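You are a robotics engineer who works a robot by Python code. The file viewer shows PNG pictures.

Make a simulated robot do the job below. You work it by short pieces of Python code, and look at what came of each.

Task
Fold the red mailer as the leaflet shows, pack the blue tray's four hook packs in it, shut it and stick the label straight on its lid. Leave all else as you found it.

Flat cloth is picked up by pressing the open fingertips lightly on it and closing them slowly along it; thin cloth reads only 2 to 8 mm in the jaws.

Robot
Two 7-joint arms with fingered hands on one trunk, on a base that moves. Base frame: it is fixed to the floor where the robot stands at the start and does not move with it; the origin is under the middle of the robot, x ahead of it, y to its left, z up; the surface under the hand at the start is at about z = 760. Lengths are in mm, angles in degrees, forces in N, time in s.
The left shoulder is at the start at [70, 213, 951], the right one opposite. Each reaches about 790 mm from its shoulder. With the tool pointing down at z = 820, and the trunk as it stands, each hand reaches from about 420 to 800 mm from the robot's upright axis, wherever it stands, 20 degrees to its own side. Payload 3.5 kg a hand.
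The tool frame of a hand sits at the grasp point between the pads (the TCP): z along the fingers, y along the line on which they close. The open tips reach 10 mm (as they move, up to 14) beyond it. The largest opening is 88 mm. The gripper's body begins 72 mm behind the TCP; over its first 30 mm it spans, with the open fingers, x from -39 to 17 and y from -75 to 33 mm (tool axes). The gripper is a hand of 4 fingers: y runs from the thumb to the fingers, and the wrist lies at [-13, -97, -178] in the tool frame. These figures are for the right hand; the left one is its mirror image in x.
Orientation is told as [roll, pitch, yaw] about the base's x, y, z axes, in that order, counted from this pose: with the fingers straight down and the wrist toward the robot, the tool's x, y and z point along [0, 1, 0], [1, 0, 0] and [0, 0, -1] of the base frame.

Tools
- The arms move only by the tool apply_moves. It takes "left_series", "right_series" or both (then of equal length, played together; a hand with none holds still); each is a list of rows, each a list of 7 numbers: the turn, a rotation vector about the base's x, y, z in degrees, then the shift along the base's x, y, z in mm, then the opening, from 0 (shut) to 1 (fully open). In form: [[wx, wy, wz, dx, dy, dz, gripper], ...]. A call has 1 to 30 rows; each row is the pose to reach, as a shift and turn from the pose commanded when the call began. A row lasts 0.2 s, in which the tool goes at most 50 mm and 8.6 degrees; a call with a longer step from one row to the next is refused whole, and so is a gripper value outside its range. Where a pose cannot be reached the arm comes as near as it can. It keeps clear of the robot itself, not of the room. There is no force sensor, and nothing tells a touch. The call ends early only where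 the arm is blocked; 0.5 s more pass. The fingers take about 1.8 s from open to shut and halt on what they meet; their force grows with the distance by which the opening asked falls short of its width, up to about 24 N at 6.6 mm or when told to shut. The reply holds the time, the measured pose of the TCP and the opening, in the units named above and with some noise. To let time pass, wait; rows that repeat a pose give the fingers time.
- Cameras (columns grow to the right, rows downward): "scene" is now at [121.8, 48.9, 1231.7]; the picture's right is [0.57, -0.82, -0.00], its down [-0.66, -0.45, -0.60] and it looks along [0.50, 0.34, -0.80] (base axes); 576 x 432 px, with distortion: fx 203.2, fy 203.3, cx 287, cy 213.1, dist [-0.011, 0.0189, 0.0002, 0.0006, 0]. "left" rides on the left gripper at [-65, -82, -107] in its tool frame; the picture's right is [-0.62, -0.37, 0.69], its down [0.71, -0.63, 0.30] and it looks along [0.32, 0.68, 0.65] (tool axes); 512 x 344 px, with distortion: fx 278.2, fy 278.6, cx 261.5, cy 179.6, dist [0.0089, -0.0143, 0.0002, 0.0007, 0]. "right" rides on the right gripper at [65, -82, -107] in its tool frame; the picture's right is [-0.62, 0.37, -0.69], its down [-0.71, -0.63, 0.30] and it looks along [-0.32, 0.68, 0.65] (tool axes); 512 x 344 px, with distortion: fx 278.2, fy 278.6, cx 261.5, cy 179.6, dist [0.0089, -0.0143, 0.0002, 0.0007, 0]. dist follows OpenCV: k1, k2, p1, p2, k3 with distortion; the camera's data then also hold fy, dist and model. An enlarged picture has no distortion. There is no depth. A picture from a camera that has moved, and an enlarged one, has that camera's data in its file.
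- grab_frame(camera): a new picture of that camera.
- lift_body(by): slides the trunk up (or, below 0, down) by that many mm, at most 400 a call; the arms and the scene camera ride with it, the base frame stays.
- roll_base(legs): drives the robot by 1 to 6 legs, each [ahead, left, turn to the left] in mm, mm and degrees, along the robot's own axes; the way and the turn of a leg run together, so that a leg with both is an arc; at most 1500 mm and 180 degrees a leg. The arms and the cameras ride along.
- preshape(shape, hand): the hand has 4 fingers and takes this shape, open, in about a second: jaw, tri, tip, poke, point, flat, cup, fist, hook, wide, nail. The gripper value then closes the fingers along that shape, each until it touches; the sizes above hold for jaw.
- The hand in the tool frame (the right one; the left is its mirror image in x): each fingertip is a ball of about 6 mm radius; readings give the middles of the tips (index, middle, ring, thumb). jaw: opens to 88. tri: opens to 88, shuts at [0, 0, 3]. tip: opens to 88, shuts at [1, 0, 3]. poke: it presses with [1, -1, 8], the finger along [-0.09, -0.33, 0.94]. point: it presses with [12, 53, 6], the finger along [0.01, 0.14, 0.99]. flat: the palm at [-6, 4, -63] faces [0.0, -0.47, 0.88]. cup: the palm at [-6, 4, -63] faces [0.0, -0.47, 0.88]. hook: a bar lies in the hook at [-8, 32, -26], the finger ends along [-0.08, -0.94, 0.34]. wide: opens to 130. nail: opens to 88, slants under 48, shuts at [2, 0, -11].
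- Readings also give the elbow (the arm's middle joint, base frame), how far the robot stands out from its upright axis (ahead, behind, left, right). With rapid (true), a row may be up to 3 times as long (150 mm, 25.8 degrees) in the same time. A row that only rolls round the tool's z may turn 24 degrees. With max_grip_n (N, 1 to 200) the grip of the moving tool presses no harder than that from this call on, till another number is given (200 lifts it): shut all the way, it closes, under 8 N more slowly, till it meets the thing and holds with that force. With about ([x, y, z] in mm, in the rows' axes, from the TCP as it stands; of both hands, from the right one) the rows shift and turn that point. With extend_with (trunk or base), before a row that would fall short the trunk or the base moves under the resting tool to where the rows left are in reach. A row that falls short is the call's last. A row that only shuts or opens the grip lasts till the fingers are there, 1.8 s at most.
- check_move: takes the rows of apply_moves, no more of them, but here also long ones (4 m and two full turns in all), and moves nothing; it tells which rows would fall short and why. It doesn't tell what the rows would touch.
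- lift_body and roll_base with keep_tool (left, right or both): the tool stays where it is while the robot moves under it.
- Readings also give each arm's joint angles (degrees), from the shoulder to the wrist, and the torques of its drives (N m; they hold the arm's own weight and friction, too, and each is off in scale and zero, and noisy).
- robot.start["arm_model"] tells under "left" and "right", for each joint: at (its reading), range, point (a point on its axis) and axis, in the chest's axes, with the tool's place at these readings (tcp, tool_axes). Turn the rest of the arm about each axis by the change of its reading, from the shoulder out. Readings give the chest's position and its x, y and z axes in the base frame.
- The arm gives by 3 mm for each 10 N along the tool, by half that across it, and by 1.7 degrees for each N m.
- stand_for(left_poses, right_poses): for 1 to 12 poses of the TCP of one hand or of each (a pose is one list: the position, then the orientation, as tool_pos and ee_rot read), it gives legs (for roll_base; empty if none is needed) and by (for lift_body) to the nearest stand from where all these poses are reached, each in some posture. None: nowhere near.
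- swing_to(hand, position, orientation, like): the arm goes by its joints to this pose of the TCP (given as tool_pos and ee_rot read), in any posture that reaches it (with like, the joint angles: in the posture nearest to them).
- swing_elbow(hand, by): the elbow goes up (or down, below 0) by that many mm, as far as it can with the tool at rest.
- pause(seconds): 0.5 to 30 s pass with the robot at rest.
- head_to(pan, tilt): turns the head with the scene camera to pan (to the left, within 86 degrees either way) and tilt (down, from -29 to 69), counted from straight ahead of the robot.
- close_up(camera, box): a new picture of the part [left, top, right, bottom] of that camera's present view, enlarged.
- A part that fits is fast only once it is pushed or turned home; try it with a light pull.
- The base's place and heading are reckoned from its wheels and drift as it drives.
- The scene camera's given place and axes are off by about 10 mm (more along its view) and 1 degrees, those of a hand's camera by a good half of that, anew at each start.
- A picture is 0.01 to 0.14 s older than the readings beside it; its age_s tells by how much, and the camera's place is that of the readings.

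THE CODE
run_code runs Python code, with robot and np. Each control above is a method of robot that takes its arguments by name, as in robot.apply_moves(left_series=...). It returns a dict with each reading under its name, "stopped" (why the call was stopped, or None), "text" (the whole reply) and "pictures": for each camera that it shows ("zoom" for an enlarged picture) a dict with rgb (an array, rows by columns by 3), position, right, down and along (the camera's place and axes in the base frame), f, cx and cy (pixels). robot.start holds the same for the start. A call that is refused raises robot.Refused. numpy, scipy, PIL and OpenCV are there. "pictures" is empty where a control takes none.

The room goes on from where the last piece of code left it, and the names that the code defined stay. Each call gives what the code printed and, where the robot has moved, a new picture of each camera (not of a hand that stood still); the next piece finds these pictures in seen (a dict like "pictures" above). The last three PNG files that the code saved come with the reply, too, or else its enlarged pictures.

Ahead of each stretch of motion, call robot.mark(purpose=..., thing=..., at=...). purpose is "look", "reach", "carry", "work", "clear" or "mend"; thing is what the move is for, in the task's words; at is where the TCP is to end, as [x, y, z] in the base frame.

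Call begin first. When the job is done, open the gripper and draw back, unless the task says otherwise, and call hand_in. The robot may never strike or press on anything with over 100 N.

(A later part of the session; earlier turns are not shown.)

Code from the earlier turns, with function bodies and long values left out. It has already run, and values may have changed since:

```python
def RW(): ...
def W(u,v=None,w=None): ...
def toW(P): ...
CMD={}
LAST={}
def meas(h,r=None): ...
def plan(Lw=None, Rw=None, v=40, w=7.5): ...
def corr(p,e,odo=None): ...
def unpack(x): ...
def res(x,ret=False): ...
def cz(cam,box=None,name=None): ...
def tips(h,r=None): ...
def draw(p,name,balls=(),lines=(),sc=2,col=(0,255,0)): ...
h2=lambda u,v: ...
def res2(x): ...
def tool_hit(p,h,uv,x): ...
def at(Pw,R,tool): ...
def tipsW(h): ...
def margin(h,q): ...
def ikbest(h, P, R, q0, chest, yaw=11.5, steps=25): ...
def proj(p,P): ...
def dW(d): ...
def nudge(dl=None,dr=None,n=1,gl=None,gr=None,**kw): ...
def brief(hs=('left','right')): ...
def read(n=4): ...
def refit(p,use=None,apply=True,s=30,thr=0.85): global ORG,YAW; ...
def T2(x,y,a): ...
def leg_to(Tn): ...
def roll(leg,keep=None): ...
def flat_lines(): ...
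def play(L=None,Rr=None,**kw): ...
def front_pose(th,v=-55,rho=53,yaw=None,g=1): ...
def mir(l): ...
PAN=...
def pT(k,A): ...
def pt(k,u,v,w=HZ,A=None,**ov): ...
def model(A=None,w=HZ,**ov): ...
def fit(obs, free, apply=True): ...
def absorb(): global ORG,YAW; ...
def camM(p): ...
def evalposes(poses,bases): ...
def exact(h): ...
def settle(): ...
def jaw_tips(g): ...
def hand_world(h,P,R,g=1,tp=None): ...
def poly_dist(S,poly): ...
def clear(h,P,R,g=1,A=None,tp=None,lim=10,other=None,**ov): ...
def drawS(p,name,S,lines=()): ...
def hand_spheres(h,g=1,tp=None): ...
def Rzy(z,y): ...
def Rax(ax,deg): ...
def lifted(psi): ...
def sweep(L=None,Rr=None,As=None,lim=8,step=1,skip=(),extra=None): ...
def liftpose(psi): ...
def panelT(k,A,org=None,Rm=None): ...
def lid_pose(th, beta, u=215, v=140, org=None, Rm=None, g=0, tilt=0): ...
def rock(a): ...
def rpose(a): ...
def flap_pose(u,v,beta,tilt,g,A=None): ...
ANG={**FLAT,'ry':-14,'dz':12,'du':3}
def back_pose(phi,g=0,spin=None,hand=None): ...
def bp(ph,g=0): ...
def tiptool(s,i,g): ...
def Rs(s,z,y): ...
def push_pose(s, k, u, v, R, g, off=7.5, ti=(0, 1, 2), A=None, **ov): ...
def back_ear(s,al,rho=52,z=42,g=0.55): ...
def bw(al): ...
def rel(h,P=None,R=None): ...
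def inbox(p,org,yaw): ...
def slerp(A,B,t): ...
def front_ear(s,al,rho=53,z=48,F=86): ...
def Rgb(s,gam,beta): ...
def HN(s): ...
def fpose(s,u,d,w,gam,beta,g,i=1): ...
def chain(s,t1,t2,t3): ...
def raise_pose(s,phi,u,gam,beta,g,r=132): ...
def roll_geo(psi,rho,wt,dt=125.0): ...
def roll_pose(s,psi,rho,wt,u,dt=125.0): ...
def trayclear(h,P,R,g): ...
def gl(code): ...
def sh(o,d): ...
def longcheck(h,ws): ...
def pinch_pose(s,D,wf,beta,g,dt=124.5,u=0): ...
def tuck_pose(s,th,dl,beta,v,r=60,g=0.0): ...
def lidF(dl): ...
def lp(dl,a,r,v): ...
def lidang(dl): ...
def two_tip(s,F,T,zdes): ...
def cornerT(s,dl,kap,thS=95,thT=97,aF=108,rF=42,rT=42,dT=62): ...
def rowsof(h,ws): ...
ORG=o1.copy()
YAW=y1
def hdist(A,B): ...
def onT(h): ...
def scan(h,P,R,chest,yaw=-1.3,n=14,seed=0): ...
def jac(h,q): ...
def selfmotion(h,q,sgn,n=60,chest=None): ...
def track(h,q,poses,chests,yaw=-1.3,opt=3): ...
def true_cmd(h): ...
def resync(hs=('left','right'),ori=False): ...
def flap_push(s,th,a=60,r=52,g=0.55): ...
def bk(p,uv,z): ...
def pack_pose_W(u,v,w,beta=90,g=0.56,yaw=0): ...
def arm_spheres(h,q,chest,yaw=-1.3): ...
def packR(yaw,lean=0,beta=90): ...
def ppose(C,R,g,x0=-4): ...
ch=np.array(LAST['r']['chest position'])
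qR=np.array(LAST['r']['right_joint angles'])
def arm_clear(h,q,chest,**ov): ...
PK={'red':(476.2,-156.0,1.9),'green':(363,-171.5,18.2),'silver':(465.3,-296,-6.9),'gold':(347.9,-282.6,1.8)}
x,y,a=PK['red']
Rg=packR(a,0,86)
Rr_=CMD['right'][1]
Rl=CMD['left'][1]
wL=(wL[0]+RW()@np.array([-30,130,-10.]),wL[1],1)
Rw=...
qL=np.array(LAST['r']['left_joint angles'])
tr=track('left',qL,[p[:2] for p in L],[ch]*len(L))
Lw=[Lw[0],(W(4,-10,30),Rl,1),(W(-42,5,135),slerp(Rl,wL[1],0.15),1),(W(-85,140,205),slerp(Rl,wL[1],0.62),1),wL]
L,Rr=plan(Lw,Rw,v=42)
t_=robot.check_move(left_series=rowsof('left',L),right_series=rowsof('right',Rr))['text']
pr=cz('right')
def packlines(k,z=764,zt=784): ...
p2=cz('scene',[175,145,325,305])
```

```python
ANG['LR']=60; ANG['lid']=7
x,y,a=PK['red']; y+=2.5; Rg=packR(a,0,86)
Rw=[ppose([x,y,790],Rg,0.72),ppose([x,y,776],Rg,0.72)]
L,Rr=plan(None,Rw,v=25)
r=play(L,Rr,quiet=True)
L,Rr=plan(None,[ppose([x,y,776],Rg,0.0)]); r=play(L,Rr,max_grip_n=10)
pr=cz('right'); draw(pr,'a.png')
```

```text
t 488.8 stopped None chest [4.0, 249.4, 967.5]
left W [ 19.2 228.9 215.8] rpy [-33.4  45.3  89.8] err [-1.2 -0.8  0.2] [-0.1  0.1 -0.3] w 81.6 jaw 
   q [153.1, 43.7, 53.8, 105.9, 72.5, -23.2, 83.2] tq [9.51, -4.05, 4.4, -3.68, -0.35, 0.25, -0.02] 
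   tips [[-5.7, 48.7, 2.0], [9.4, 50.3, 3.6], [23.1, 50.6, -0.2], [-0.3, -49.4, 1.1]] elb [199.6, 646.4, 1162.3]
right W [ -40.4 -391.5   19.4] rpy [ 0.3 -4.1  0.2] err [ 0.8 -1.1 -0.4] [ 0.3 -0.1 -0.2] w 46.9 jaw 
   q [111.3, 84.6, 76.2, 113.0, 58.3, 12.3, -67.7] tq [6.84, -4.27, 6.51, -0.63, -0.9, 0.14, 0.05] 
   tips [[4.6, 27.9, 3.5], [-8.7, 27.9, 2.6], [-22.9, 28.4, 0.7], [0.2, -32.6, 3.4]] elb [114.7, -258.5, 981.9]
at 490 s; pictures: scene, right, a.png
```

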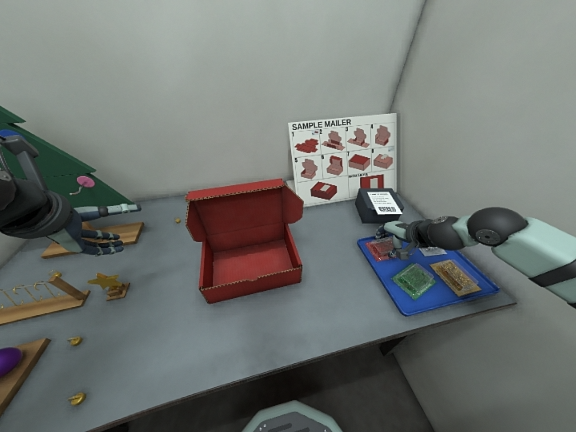

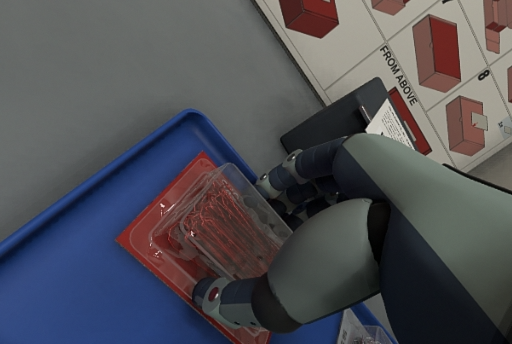

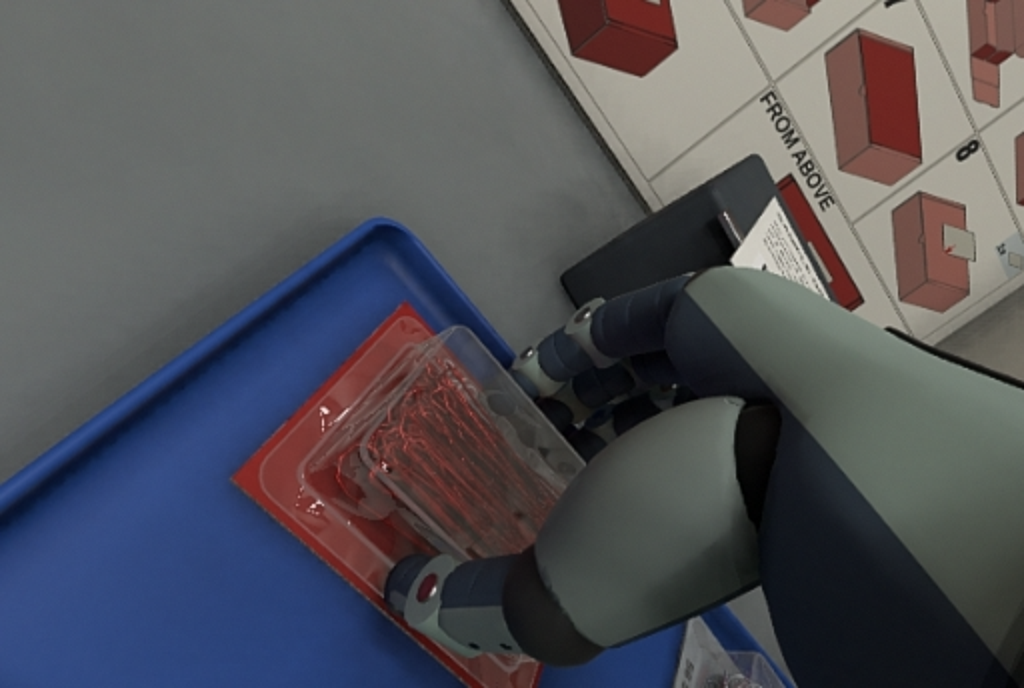

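```python
A_=bk(pr,(234,481),764); B_=bk(pr,(405,303),764); print(A_,B_,np.linalg.norm(A_-B_))
def inhand(A_,B_,half):  # card edge A->B is on the +tool-x side
    d=(B_-A_)/np.linalg.norm(B_-A_); n=np.array([d[1],-d[0],0]); C=(A_+B_)/2+n*half
    P,R=meas('right')[:2]; return R.T@(C-P), np.degrees(np.arctan2(d[1],d[0]))-np.degrees(np.arctan2(R[1,1],R[0,1]))
cH,aH=inhand(A_,B_,47); print(cH,aH)
def held(C,R,cH,g=0.0): return (np.array(C,float)-R@cH,R,g)
Rp=packR(YAW-aH,0,86); Pc,Rc,_=CMD['right']
Rw=[(Pc+np.array([0,0,18.]),Rc,0),(Pc+np.array([-4,25,75.]),Rc,0),held(W(-50,-230,108),Rp,cH),held(W(-48,-90,108),Rp,cH),held(W(-15,10,100),Rp,cH),held(W(20,50,60),Rp,cH),held(W(31,50,25),Rp,cH)]
L,Rr=plan(None,Rw,v=42); sweep(None,[(p,R,0.54) for p,R,g in Rr],lim=20)
t_=robot.check_move(right_series=rowsof('right',Rr))['text']; print(t_[:80]); assert t_.startswith('every row')
robot.mark(purpose='carry',thing='red hook pack',at=[float(c) for c in held(W(35,50,4.5),Rp,cH)[0]])
r=play(L,Rr)
pr=cz('right'); draw(pr,'a.png',lines=model())
```

```text
[ 439.10969719 -107.08036539  764.        ] [ 510.56138065 -106.44122881  764.        ] 71.45454195081396
[-3.1918847  -2.59851772 14.7354555 ] -1.1875018979709129
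17 rows; closest (mm,row): {'r LR:tip': (19, 9), 'r LR:finger': (19, 9), 'r lid:tip': (7, 16), 'r lid:finger': (7, 16), 'r B:tip': (4, 16), 'r B:finger': (4, 16)}
every row is in reach
right fingertips at the last pose, as now bent (base frame
t 496.8 stopped None chest [4.8, 251.2, 968.1]
left W [ 20.5 230.4 214.4] rpy [-33.4  45.4  90. ] err [ 0.1  0.6 -1.2] [-0.2  0.1 -0.1] w 81.6 jaw 
   q [153.2, 43.7, 53.9, 106.2, 72.5, -23.1, 83.4] tq [9.31, -4.2, 4.45, -3.62, -0.34, 0.28, -0.05] 
   tips [[-5.7, 48.7, 2.0], [9.4, 50.3, 3.6], [23.1, 50.6, -0.2], [-0.3, -49.4, 1.1]] elb [199.8, 649.7, 1165.7]
right W [33.1 52.6 40.8] rpy [-0.1 -4.1  1.1] err [ 0.6 -0.6  0.9] [-0.1 -0.1 -0.1] w 43.6 jaw 
   q [122.0, -4.2, 63.1, 90.7, 61.3, 9.7, 1.7] tq [12.83, 3.28, 4.22, -3.89, 0.05, 0.46, 0.04] 
   tips [[3.8, 26.9, 2.5], [-9.2, 26.5, 3.1], [-22.5, 27.4, 0.7], [-1.1, -31.0, 2.6]] elb [321.4, 79.5, 1110.4]
at 498 s; pictures: scene, right, a.png
```

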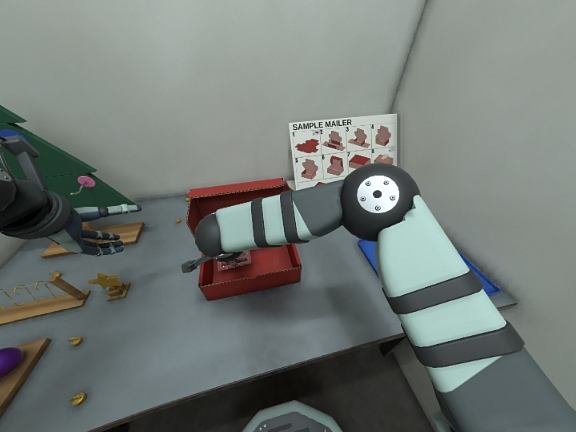

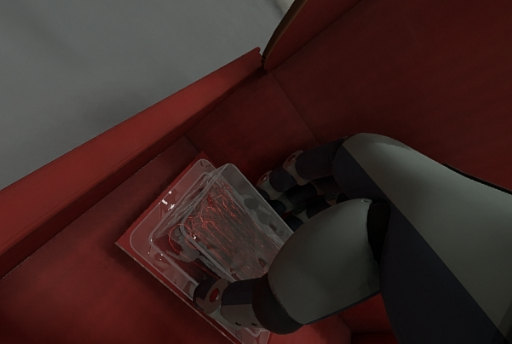

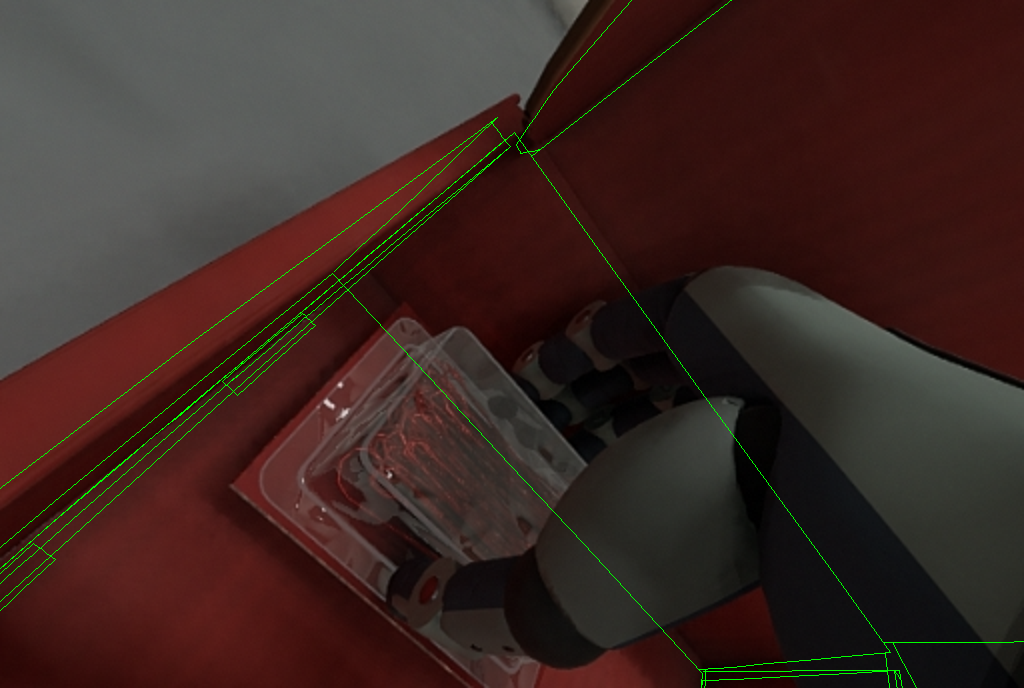

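```python
p2=cz('scene',[175,160,325,320]); draw(p2,'b.png',lines=model())
print(tipsW('right'))
```

```text
[[60.07055028 56.9049228  40.22306782]
 [59.96502555 43.89940369 39.61863648]
 [60.94715679 30.62016073 42.09999188]
 [ 2.43114623 50.88591513 35.99215209]]
at 500 s; pictures: b.png
```

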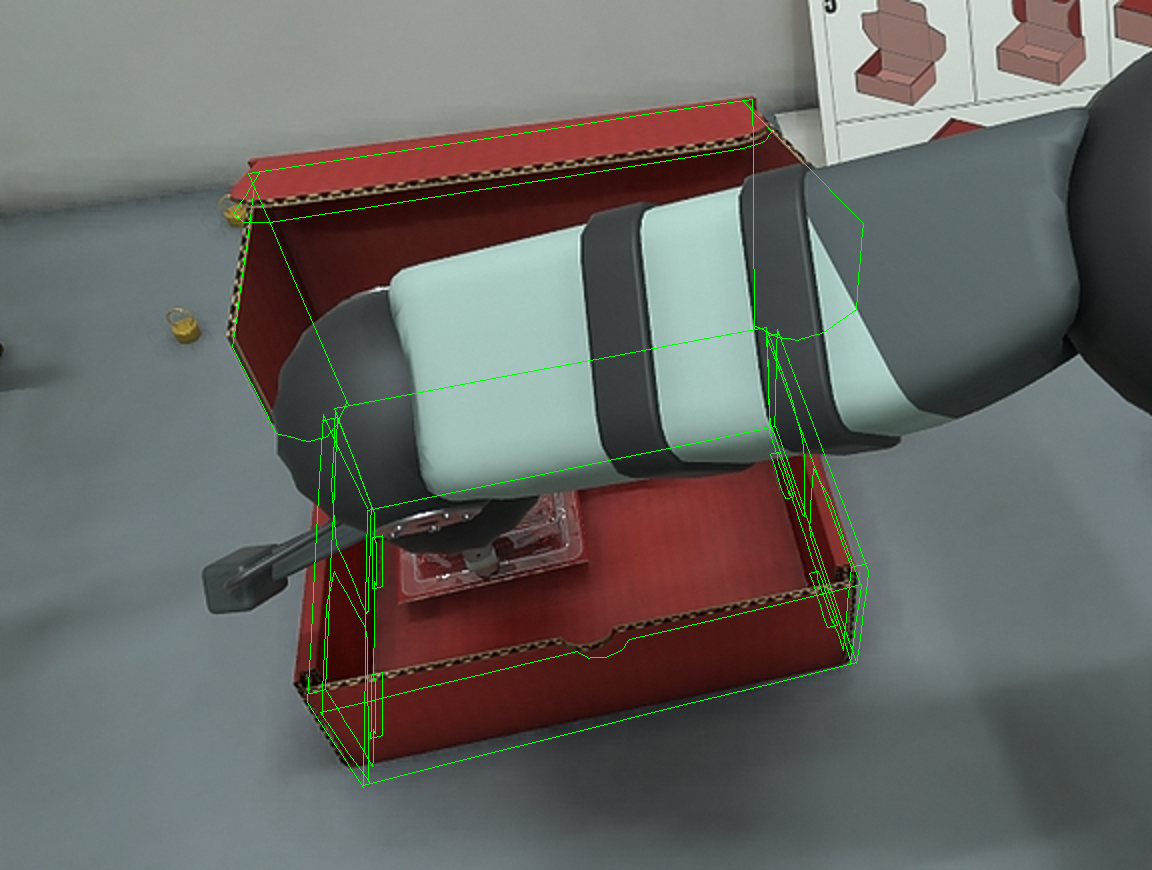

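```python
obs=[(p2,(313,691),'F',(-158,114.5)),(p2,(851,581),'F',(-158,-114.5)),(p2,(350,766),'floor',(-80,118)),(p2,(851,660),'floor',(-80,-118)),(p2,(252,162),'lid',(312,107.5)),(p2,(755,99),'lid',(312,-107.5)),(p2,(229,333),'LL',(282,177.5)),(pr,(372,270),'floor',(77.5,109,3)),(pr,(519,99),'SL',(80,197,0))]
fit(obs,['du','dv','rz','lid']); absorb(); print(ORG,YAW)
P,R=meas('right')[:2]
print(clear('right',P,R,0.52,lim=25)); print(tipsW('right'))
S_=hand_world('right',P,R,0.52)
print(np.round(hand_world('right',np.zeros(3),np.eye(3),0.52)[:30,:4]).tolist())
draw(pr,'a.png',lines=model(),balls=[(x[:3],x[3]) for x in S_[:30]])
```

```text
{'du': 7.5, 'dv': 1.9, 'rz': -2.0, 'lid': 7.9} res mm [-1.5 -0.7 -1.1 -0.4  1.3 -0.1 -2.3 -0.2  0.2 -0.1 -0.9 -0.6  1.2  0.5
 -0.3  3.2 -1.8  1.4]
[514.43254451 243.83925751 759.5       ] -0.48034584484180276
{'B:tip': 13, 'B:finger': 13, 'lid:tip': 14, 'lid:finger': 14}
[[50.60340483 56.80396814 40.22306782]
 [50.94484839 43.80250364 39.61863648]
 [52.3827115  30.56485184 42.09999188]
 [-6.79512889 48.8078642  35.99215209]]
[[8.0, 24.0, -60.0, 9.0], [8.0, 28.0, -50.0, 9.0], [7.0, 32.0, -39.0, 8.0], [6.0, 36.0, -29.0, 8.0], [6.0, 36.0, -29.0, 8.0], [6.0, 34.0, -22.0, 8.0], [6.0, 33.0, -16.0, 7.0], [6.0, 31.0, -9.0, 7.0], [5.0, 30.0, -3.0, 6.0], [5.0, 28.0, 4.0, 6.0], [-10.0, 24.0, -60.0, 9.0], [-10.0, 28.0, -49.0, 9.0], [-10.0, 32.0, -39.0, 8.0], [-10.0, 35.0, -28.0, 8.0], [-10.0, 35.0, -28.0, 8.0], [-9.0, 34.0, -22.0, 8.0], [-9.0, 33.0, -15.0, 7.0], [-9.0, 31.0, -9.0, 7.0], [-9.0, 30.0, -2.0, 6.0], [-9.0, 29.0, 4.0, 6.0], [-28.0, 24.0, -60.0, 9.0], [-27.0, 29.0, -50.0, 9.0], [-26.0, 34.0, -40.0, 8.0], [-26.0, 38.0, -30.0, 8.0], [-26.0, 38.0, -30.0, 8.0], [-25.0, 36.0, -24.0, 8.0], [-24.0, 35.0, -18.0, 7.0], [-24.0, 33.0, -11.0, 7.0],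 [-24.0, 31.0, -5.0, 6.0], [-23.0, 29.0, 1.0, 6.0]]
Traceback (most recent call last):
  File "code181", line 7, in <module>
    draw(pr,'a.png',lines=model(),balls=[(x[:3],x[3]) for x in S_[:30]])
    ~~~~^^^^^^^^^^^^^^^^^^^^^^^^^^^^^^^^^^^^^^^^^^^^^^^^^^^^^^^^^^^^^^^^
  File "code17", line 12, in draw
    d=b-p['position']; d/=np.linalg.norm(d); a=np.cross(d,[0.3,0.2,1]);a/=np.linalg.norm(a); c=np.cross(d,a)
      ~^~~~~~~~~~~~~~
ValueError: setting an array element with a sequence. The requested array has an inhomogeneous shape after 1 dimensions. The detected shape was (2,) + inhomogeneous part.
at 500 s; pictures: none, as the robot has not moved
```

```python
def rings(p,S_):
    out=[]
    for x in S_:
        d=x[:3]-p['position']; d/=np.linalg.norm(d); a=np.cross(d,[0.3,0.2,1]); a/=np.linalg.norm(a); c=np.cross(d,a)
        out.append([x[:3]+x[3]*(np.cos(t)*a+np.sin(t)*c) for t in np.linspace(0,2*np.pi,17)])
    return out
pr2=cz('right',[200,80,400,240])
from PIL import Image
pr2b=dict(pr2); pr2b['rgb']=np.clip((pr2['rgb']/255.)**0.6*255,0,255).astype(np.uint8)
draw(pr2b,'a.png',lines=rings(pr2,S_[[0,1,2,3,5,7,9]])+model())
pl=cz('left'); draw(pl,'b.png',lines=model())
```

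```text
at 503 s; pictures: a.png, b.png
```

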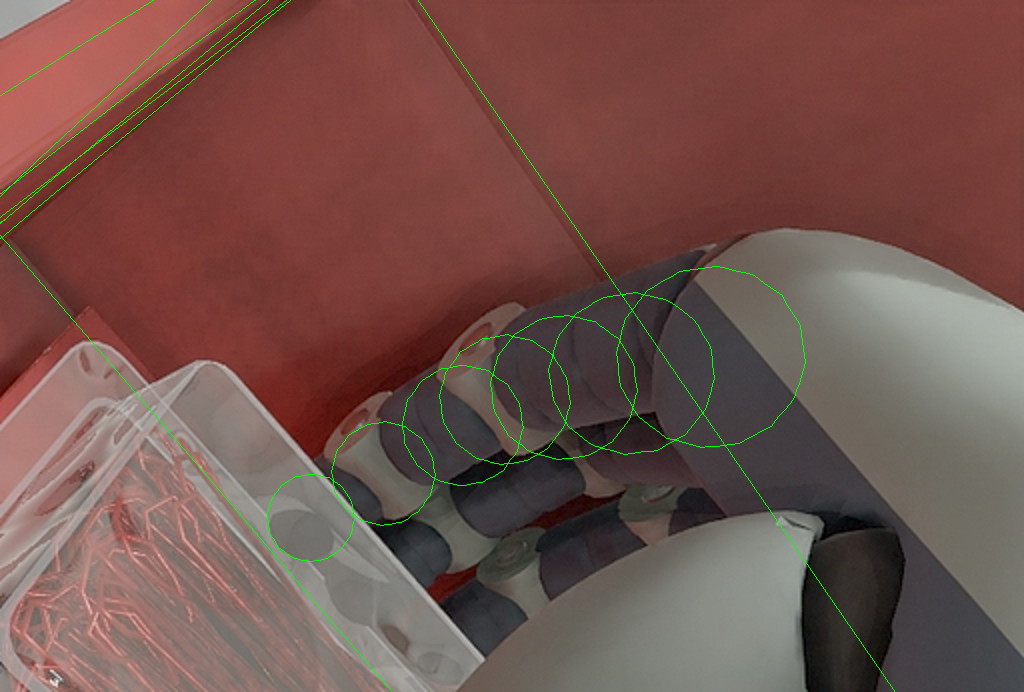

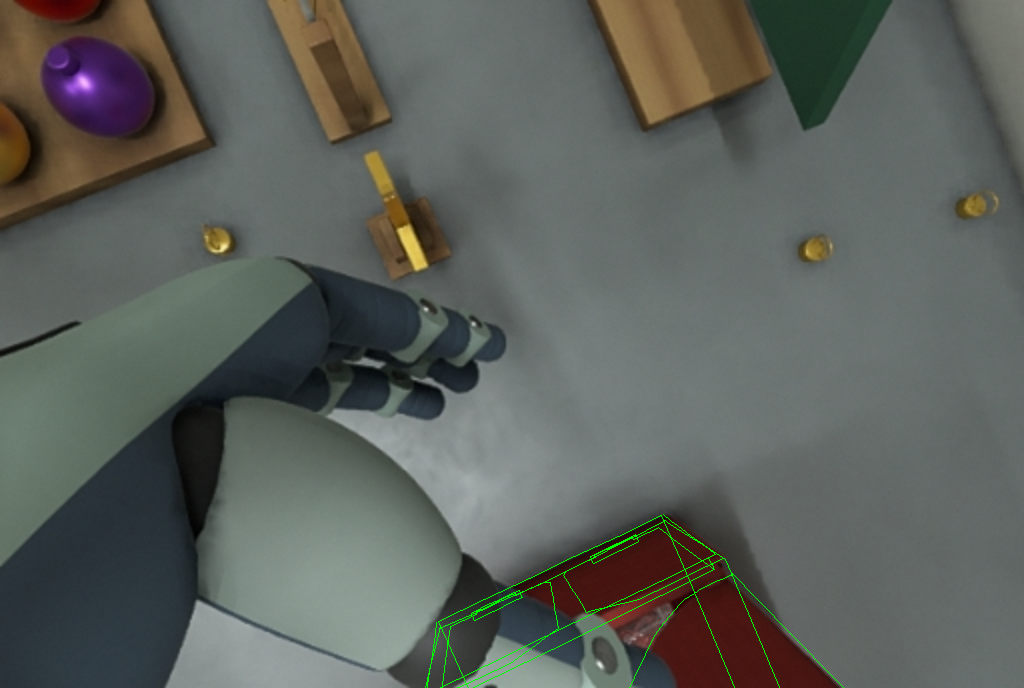

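```python
_hw=hand_world
def hand_world(h,P,R,g=1,tp=None):
    S_=_hw(h,P,R,g,tp).copy(); b=float(np.interp(g,[0,0.5,0.9,1],[11,11,7,5.5]))
    for f_,k_ in [(0,0.6),(10,1.0),(20,0.5)]:
        for i,w_ in enumerate([0,0.35,0.7,1,1,0.85,0.65,0.45,0.2,0]): S_[f_+i,:3]+=R[:,1]*b*k_*w_
    return S_
def thumb_at(T,beta,g,yaw):
    R=packR(yaw,0,beta); return (np.array(T,float)-R@np.array(jaw_tips(g)[3],float),R,g)
def shove(P,R,yaw,du=15):
    T=P+R@np.array(jaw_tips(0.58)[3],float); ex=RW()[:,0]
    return [thumb_at(T,79,0.58,yaw),thumb_at(T+ex*du*0.35,72,0.58,yaw),thumb_at(T+ex*du,65,0.58,yaw)]
Rp=packR(YAW-aH,0,86); C=toW(CMD['right'][0]+CMD['right'][1]@cH); print(C)
dn=held(W(20,49,4.3),Rp,cH)
op=(dn[0]-RW()[:,0]*2,Rp,0.58)
sv=shove(op[0],Rp,YAW-aH,16)
up=[(sv[-1][0]+RW()@np.array([-14,0,30.]),packR(YAW,0,70),0.6)]
for o in [(dn[0],Rp,0.52),op]+sv+up: print(np.round(toW(o[0])),{k:x for k,x in clear('right',*o,lim=15).items() if not k.startswith('table')})
longcheck('right',[dn,op]+sv+up)
```

```text
[21.78729534 48.9041779  25.        ]
[21. 52. 19.] {'floor:tip': 5, 'B:tip': 7, 'B:finger': 7}
[19. 52. 19.] {'floor:tip': 5, 'B:tip': 8, 'B:finger': 8}
[19. 52. 23.] {'floor:tip': 5, 'B:tip': 14, 'B:finger': 14}
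[23. 52. 27.] {'floor:tip': 5, 'F:wrist': 14, 'F:cam': 9, 'FL:cam': 11, 'SL:cam': 11, 'PL:cam': 14, 'IL:cam': 14}
[31. 52. 30.] {'floor:tip': 5, 'F:wrist': 4, 'F:cam': 0, 'B:tip': 12, 'B:finger': 12, 'FL:cam': 1, 'lid:tip': 13, 'lid:finger': 13, 'SL:cam': 3, 'PL:cam': 6, 'IL:cam': 7}
[17. 52. 60.] {}
every row is in reach
right fingertips at the last pose, as now bent (base frame): [[558.0, 301.0, 826.0], [559.0, 286.0, 826.0], [557.0, 273.0, 829.0], [504.0, 296.0, 807.0]]
at 505 s; pictures: scene
```

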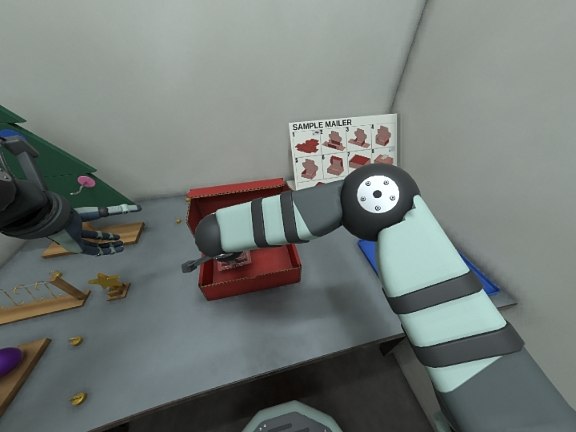

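```python
def shove(P,R,yaw,du=13):
    T=P+R@np.array(jaw_tips(0.58)[3],float); ex=RW()[:,0]
    return [thumb_at(T+ex*2,79,0.58,yaw),thumb_at(T+ex*du*0.6,74,0.58,yaw),thumb_at(T+ex*du,73,0.58,yaw)]
sv=shove(op[0],Rp,YAW-aH,14)
up=[(sv[-1][0]+RW()@np.array([-10,-2,26.]),packR(YAW,0,78),0.6),(W(-10,35,105),packR(YAW+2,0,84),0.66)]
for o in sv+up: print(np.round(toW(o[0])),{k:x for k,x in clear('right',*o,lim=15).items() if not k.startswith('table')})
L,Rr=plan(None,[held(W(21,49,12),Rp,cH),dn],v=14); r=play(L,Rr,quiet=True)
L,Rr=plan(None,[(dn[0],Rp,0.58),op]+sv,v=10); r=play(L,Rr,quiet=True)
robot.mark(purpose='clear',thing='red hook pack',at=[float(c) for c in up[-1][0]])
L,Rr=plan(None,up,v=35); r=play(L,Rr)
pr=cz('right'); draw(pr,'a.png',lines=model())
p2=cz('scene',[175,160,325,320]); draw(p2,'b.png',lines=model())
```

```text
[21. 52. 23.] {'floor:tip': 5, 'B:tip': 12, 'B:finger': 12}
[26. 52. 26.] {'floor:tip': 5, 'F:cam': 10, 'B:tip': 10, 'B:finger': 10, 'FL:cam': 12, 'SL:cam': 11, 'PL:cam': 13, 'IL:cam': 13}
[31. 52. 26.] {'floor:tip': 5, 'F:cam': 8, 'B:tip': 6, 'B:finger': 6, 'FL:cam': 10, 'lid:tip': 11, 'lid:finger': 11, 'SL:cam': 8, 'PL:cam': 9, 'IL:cam': 10}
[21. 50. 52.] {'B:tip': 15, 'lid:tip': 12, 'lid:finger': 12}
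[-10.  35. 105.] {}
t 511.8 stopped None chest [4.3, 251.1, 967.9]
left W [  4.7 228.8 214.5] rpy [-33.4  45.4  92. ] err [-0.2  0.6 -1.1] [-0.2  0.1 -0.1] w 81.6 jaw 
   q [153.1, 43.7, 53.9, 106.1, 72.5, -23.1, 83.3] tq [8.87, -3.83, 4.31, -3.91, -0.35, 0.3, -0.08] 
   tips [[-5.7, 48.7, 2.0], [9.4, 50.3, 3.6], [23.1, 50.6, -0.2], [-0.3, -49.4, 1.1]] elb [199.8, 649.7, 1165.7]
right W [-11.9  34.3 105.8] rpy [ 0.  -6.4  1.9] err [-1.9 -0.7  0.8] [ 0.  -0.4 -0.1] w 56.3 jaw 
   q [131.5, 0.7, 69.7, 101.2, 68.4, 6.1, 7.8] tq [10.26, 3.26, 3.81, -4.05, 0.14, 0.35, 0.03] 
   tips [[5.0, 33.5, 3.3], [-9.3, 33.7, 3.0], [-23.1, 34.9, 0.0], [0.0, -34.5, 1.8]] elb [293.7, 54.4, 1155.0]
at 514 s; pictures: scene, right, a.png, b.png
```

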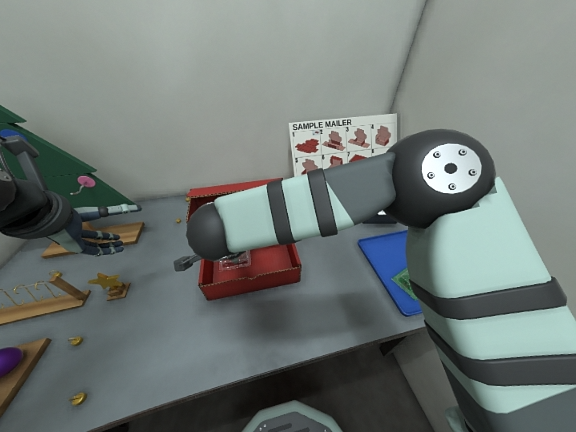

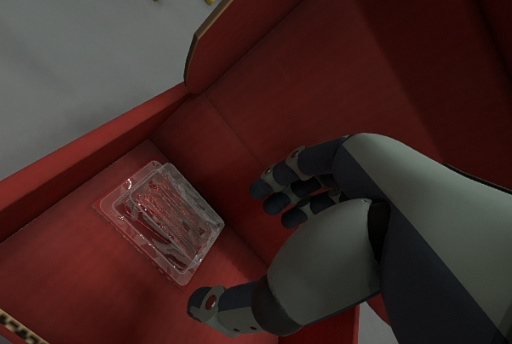

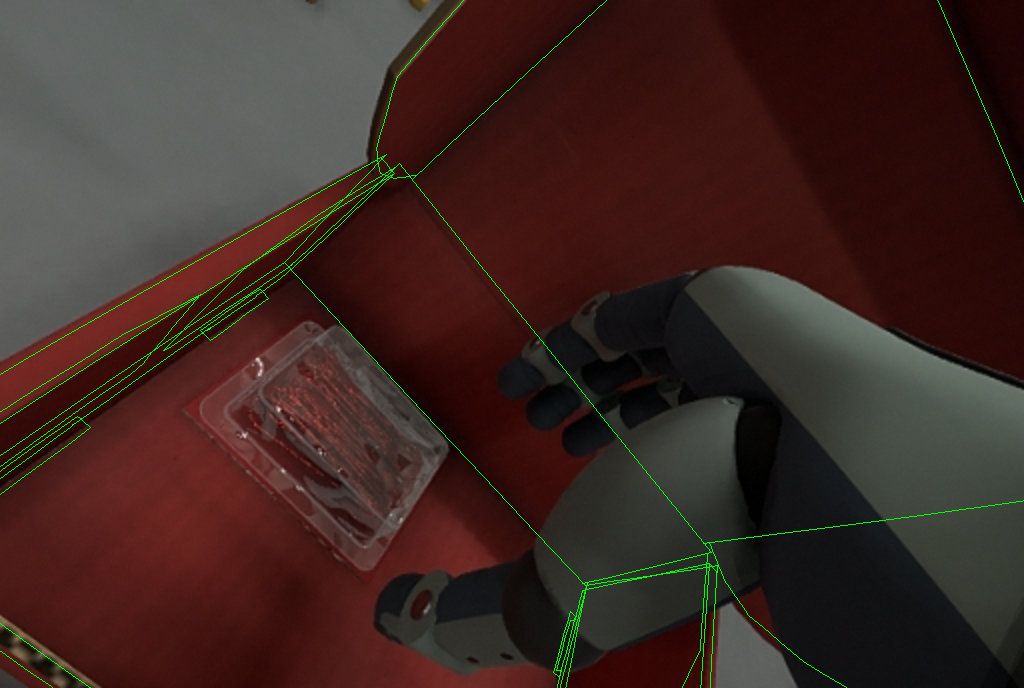

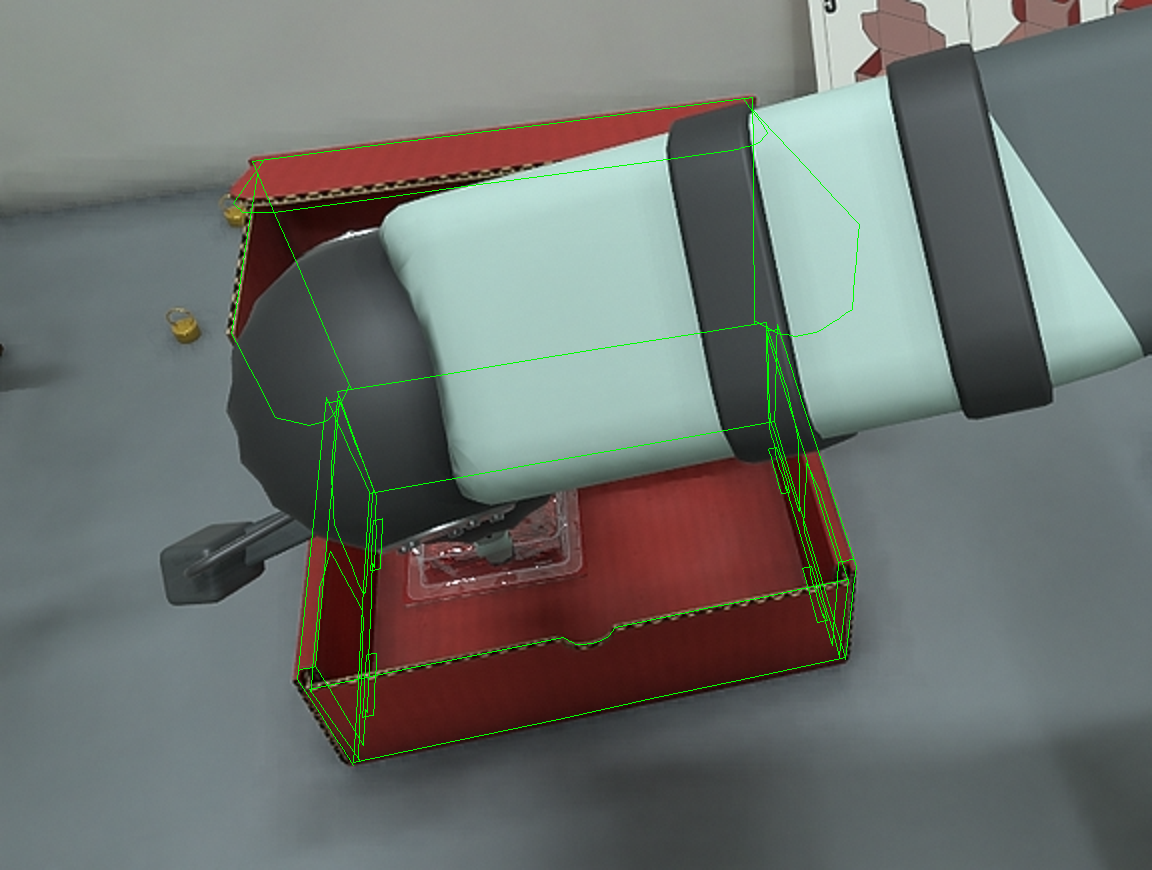

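```python
print(np.round([toW(bk(pr,u,764)) for u in [(182,409),(366,580)]],1))
ANG['T']=64
x,y,a=PK['green']; y+=2.5; x-=1.5; Rg=packR(a,0,86); Rc=CMD['right'][1]
Rw=[(W(-48,-40,118),slerp(Rc,Rg,0.15),0.7),(W(-70,-170,115),slerp(Rc,Rg,0.5),0.72),ppose([x+5,y+30,845],slerp(Rc,Rg,0.95),0.72),ppose([x,y,805],Rg,0.72)]
L,Rr=plan(None,Rw,v=45); sweep(None,Rr,lim=20)
t_=robot.check_move(right_series=rowsof('right',Rr+[ppose([x,y,776],Rg,0.72)]))['text']; print(t_[:200]); assert t_.startswith('every row')
robot.mark(purpose='reach',thing='green hook pack',at=[float(c) for c in ppose([x,y,776],Rg,0.72)[0]])
r=play(L,Rr)
pr=cz('right'); draw(pr,'a.png',lines=sum([packlines(k) for k in PK],[]))
```

```text
[[-2.3 96.3  4.5]
 [-3.7  3.5  4.5]]
13 rows; closest (mm,row): {}
every row is in reach
right fingertips at the last pose, as now bent (base frame): [[391.0, -150.0, 779.0], [395.0, -163.0, 779.0], [400.0, -176.0, 782.0], [327.0, -176.0, 775.0]]
t 519.7 stopped None chest [3.6, 248.8, 969.1]
left W [  2.9 226.8 216.5] rpy [-33.4  45.4  91.9] err [-2.1 -1.4  0.9] [-0.2  0.1 -0.2] w 81.6 jaw 
   q [152.8, 43.8, 53.8, 106.2, 72.3, -22.8, 83.4] tq [9.69, -4.2, 4.47, -3.8, -0.34, 0.27, -0.03] 
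   tips [[-5.7, 48.7, 2.0], [9.4, 50.3, 3.6], [23.1, 50.6, -0.2], [-0.3, -49.4, 1.1]] elb [197.9, 645.6, 1167.1]
right W [-150.2 -410.9   47.3] rpy [-0.1 -3.9 18.2] err [ 0.8 -0.5 -1.5] [-0.1  0.1 -0.5] w 62.5 jaw 
   q [125.6, 106.8, 80.6, 124.4, 75.0, -5.3, -87.9] tq [2.9, -6.84, 5.49, -0.66, -1.0, 0.01, 0.09] 
   tips [[5.6, 37.6, 3.1], [-9.7, 36.9, 3.0], [-22.8, 36.6, 0.2], [0.0, -38.3, 3.4]] elb [16.1, -256.5, 932.7]
at 521 s; pictures: scene, right, a.png
```

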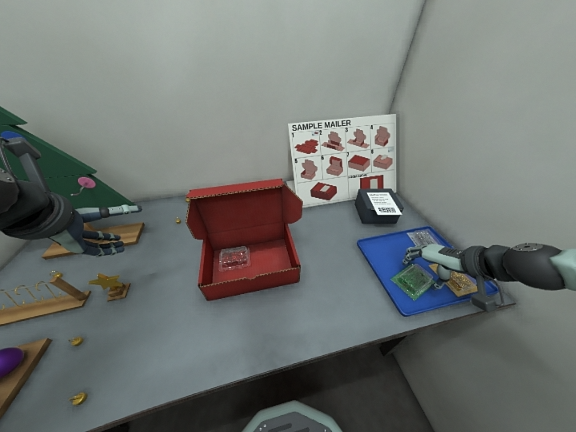

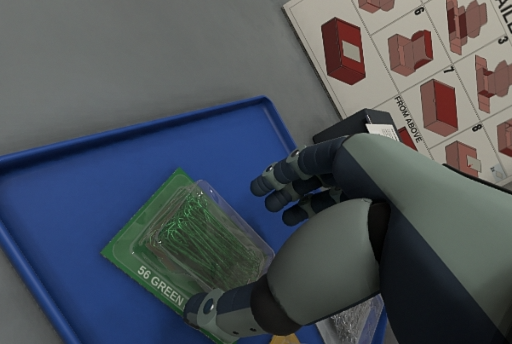

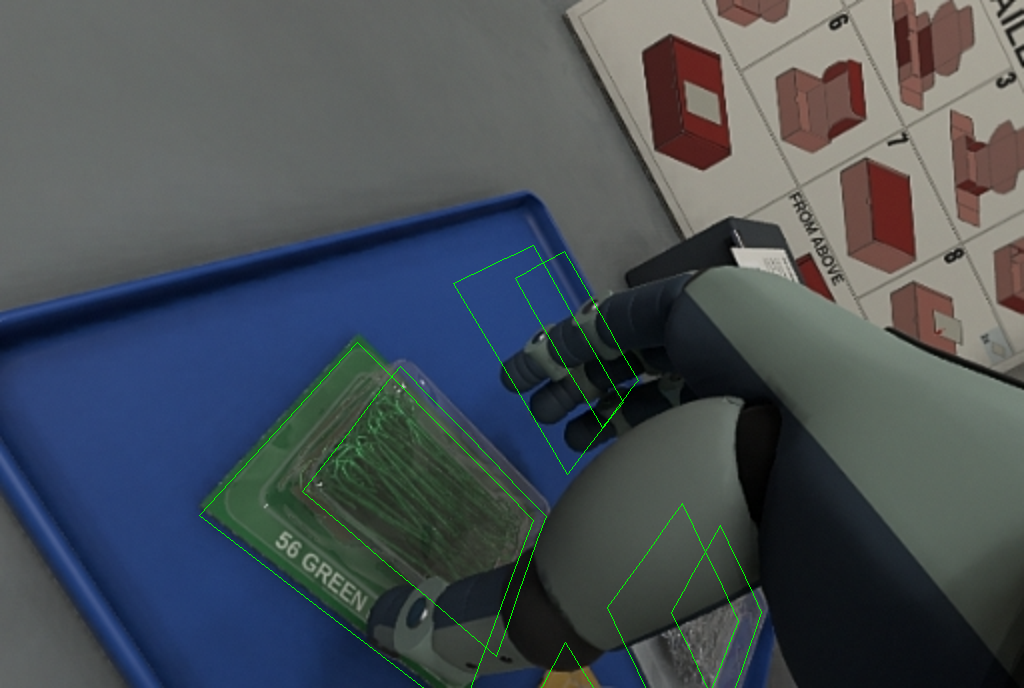

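```python
x,y=363+2.0,-170+0.8
L,Rr=plan(None,[ppose([x,y,790],Rg,0.72),ppose([x,y,776.5],Rg,0.72)],v=25); r=play(L,Rr,quiet=True)
L,Rr=plan(None,[ppose([x,y,776.5],Rg,0.0)]); r=play(L,Rr,max_grip_n=10)
pr=cz('right'); draw(pr,'a.png')
pd=cz('scene',[345,178,415,238]); draw(pd,'b.png')
```

```text
t 525.4 stopped None chest [3.6, 248.8, 969.1]
left W [  2.9 226.7 216.5] rpy [-33.4  45.4  91.9] err [-2.1 -1.5  0.9] [-0.2  0.1 -0.2] w 81.6 jaw 
   q [152.8, 43.8, 53.8, 106.2, 72.3, -22.8, 83.4] tq [9.43, -4.24, 4.71, -3.54, -0.31, 0.26, -0.06] 
   tips [[-5.7, 48.7, 2.0], [9.4, 50.3, 3.6], [23.1, 50.6, -0.2], [-0.3, -49.4, 1.1]] elb [197.9, 645.6, 1167.1]
right W [-147.2 -409.7   19.5] rpy [-0.1 -3.9 18.3] err [ 0.3  0.9 -0.8] [-0.1  0.1 -0.4] w 45.0 jaw 
   q [123.6, 108.2, 75.3, 124.4, 69.1, -2.1, -90.5] tq [2.4, -6.0, 5.68, -0.23, -0.93, -0.07, 0.04] 
   tips [[5.2, 27.6, 3.2], [-9.2, 28.9, 3.0], [-23.2, 29.3, -0.6], [0.7, -30.1, 3.2]] elb [7.1, -251.8, 927.7]
at 527 s; pictures: scene, right, a.png, b.png
```

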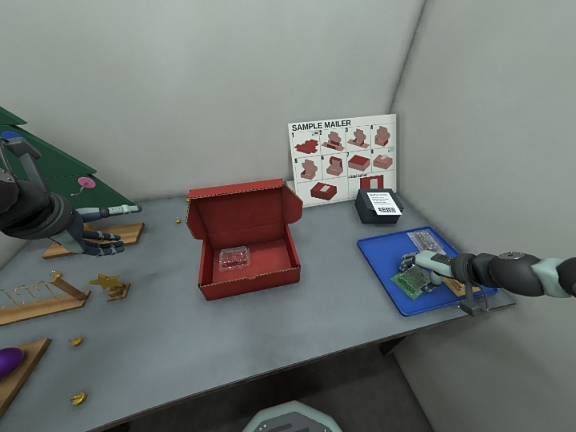

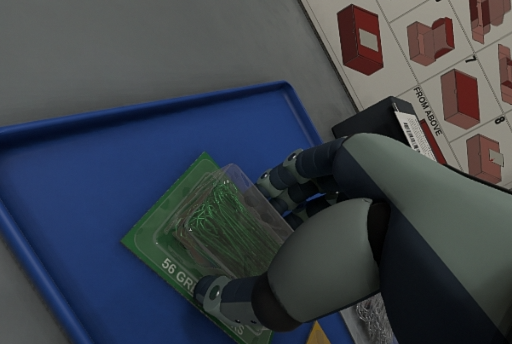

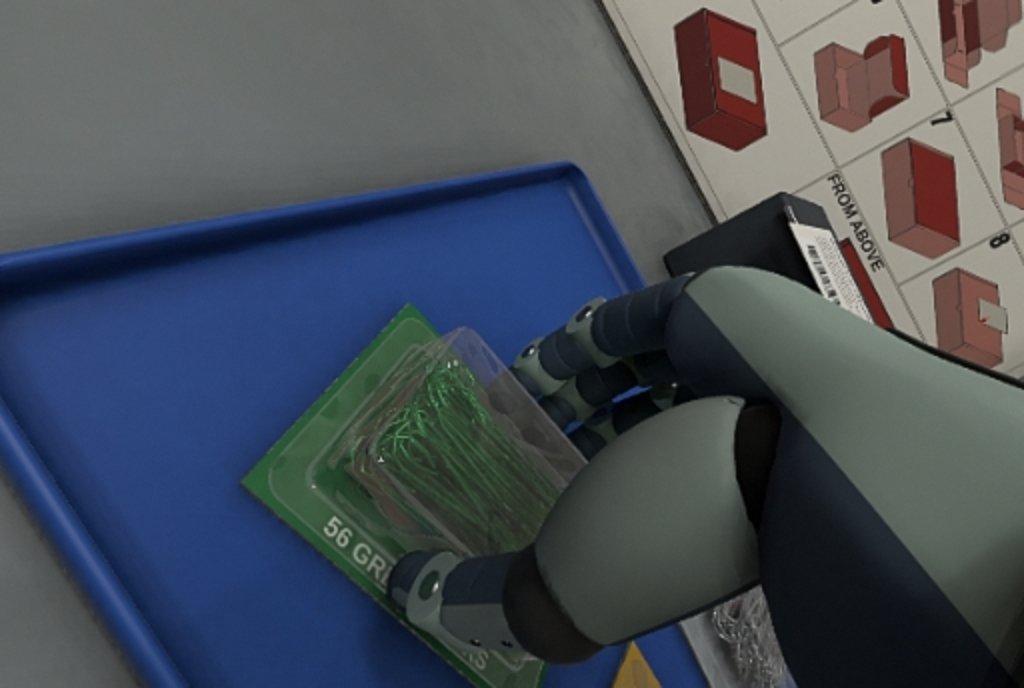

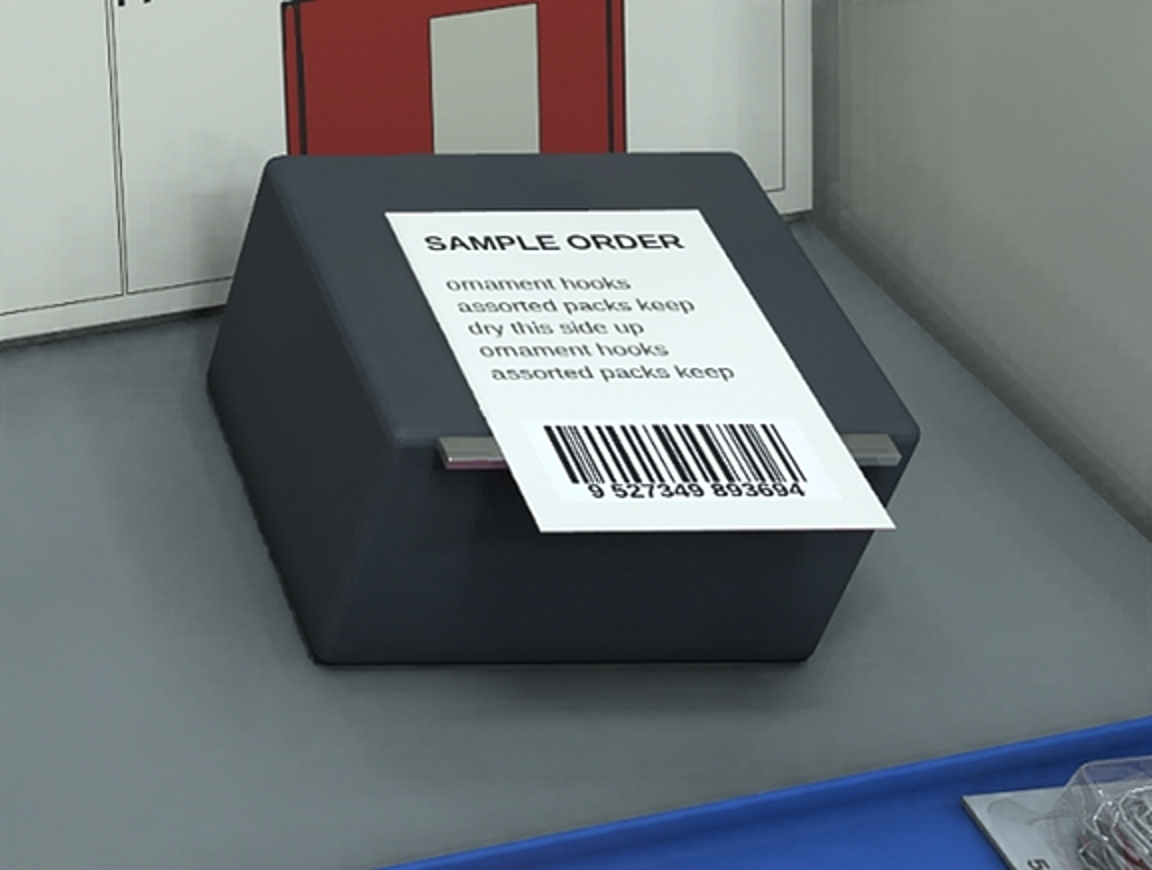

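```python
pr_lab=pr
A_=bk(pr,(243,482),764); B_=bk(pr,(410,304),764); cH,aH=inhand(A_,B_,47); print(cH,aH,np.linalg.norm(A_-B_))
Rp=packR(YAW-aH,0,86); Pc,Rc,_=CMD['right']
u0=21-(-(Rp@cH)@RW()[:,0]); print('card u',u0)
dn=held(W(u0,-48,4.3),Rp,cH)
Rw=[(Pc+np.array([0,0,18.]),Rc,0),(Pc+np.array([12,30,72.]),slerp(Rc,Rp,0.2),0),held(W(-70,-225,106),slerp(Rc,Rp,0.75),cH),held(W(-48,-105,106),Rp,cH),held(W(-20,-52,95),Rp,cH),held(W(8,-48,55),Rp,cH),held(W(u0-2,-48,22),Rp,cH),held(W(u0,-48,11),Rp,cH),dn]
op=(dn[0]-RW()[:,0]*2,Rp,0.58); sv=shove(op[0],Rp,YAW-aH,15)
up=[(sv[-1][0]+RW()@np.array([-10,0,26.]),packR(YAW,0,78),0.6),(W(-25,-55,108),packR(YAW,0,86),0.75)]
L,Rr=plan(None,Rw,v=42); sweep(None,[(p,R,0.53) for p,R,g in Rr]+[op]+sv+up,lim=15)
t_=robot.check_move(right_series=rowsof('right',Rr+[op]+sv+up))['text']; print(t_[:80]); assert t_.startswith('every row')
robot.mark(purpose='carry',thing='green hook pack',at=[float(c) for c in dn[0]])
r=play(L,Rr,quiet=True)
L,Rr=plan(None,[(dn[0],Rp,0.58),op]+sv,v=10); r=play(L,Rr,quiet=True)
robot.mark(purpose='clear',thing='green hook pack',at=[float(c) for c in up[-1][0]])
L,Rr=plan(None,up,v=35); r=play(L,Rr)
pr=cz('right'); draw(pr,'a.png',lines=model())
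p2=cz('scene',[175,160,325,320]); draw(p2,'b.png',lines=model())
```

```text
[-5.2833285  -0.90962023 14.98204872] -1.1199022838454198 71.63350981650012
card u 21.24092541752219
24 rows; closest (mm,row): {'r B:tip': (5, 21), 'r B:finger': (5, 21), 'r lid:tip': (11, 21), 'r lid:finger': (11, 21), 'r floor:tip': (5, 17), 'r table:tip': (8, 17), 'r F:cam': (7, 21)}
every row is in reach
right fingertips at the last pose, as now bent (base frame
t 538.6 stopped None chest [4.4, 250.8, 968.4]
left W [  4.1 228.5 216.2] rpy [-33.4  45.4  91.9] err [-0.9  0.3  0.6] [-0.2  0.1 -0.2] w 81.6 jaw 
   q [153.1, 43.7, 53.9, 106.0, 72.5, -23.1, 83.2] tq [8.88, -4.69, 4.53, -3.77, -0.34, 0.27, -0.03] 
   tips [[-5.7, 48.7, 2.0], [9.4, 50.3, 3.6], [23.1, 50.6, -0.2], [-0.3, -49.4, 1.1]] elb [198.0, 647.2, 1165.4]
right W [-24.9 -55.1 107.4] rpy [-0.1 -4.1 -0.3] err [ 0.1 -0.1 -0.6] [-0.1 -0.1 -0.3] w 66.3 jaw 
   q [135.8, 16.0, 65.8, 115.2, 67.0, 5.5, 6.8] tq [10.23, 1.21, 3.6, -4.24, 0.05, 0.48, 0.06] 
   tips [[5.6, 39.0, 2.6], [-8.2, 38.9, 2.5], [-23.4, 39.2, 0.6], [0.0, -38.6, 3.5]] elb [274.3, -25.7, 1169.8]
at 540 s; pictures: scene, right, a.png, b.png
```

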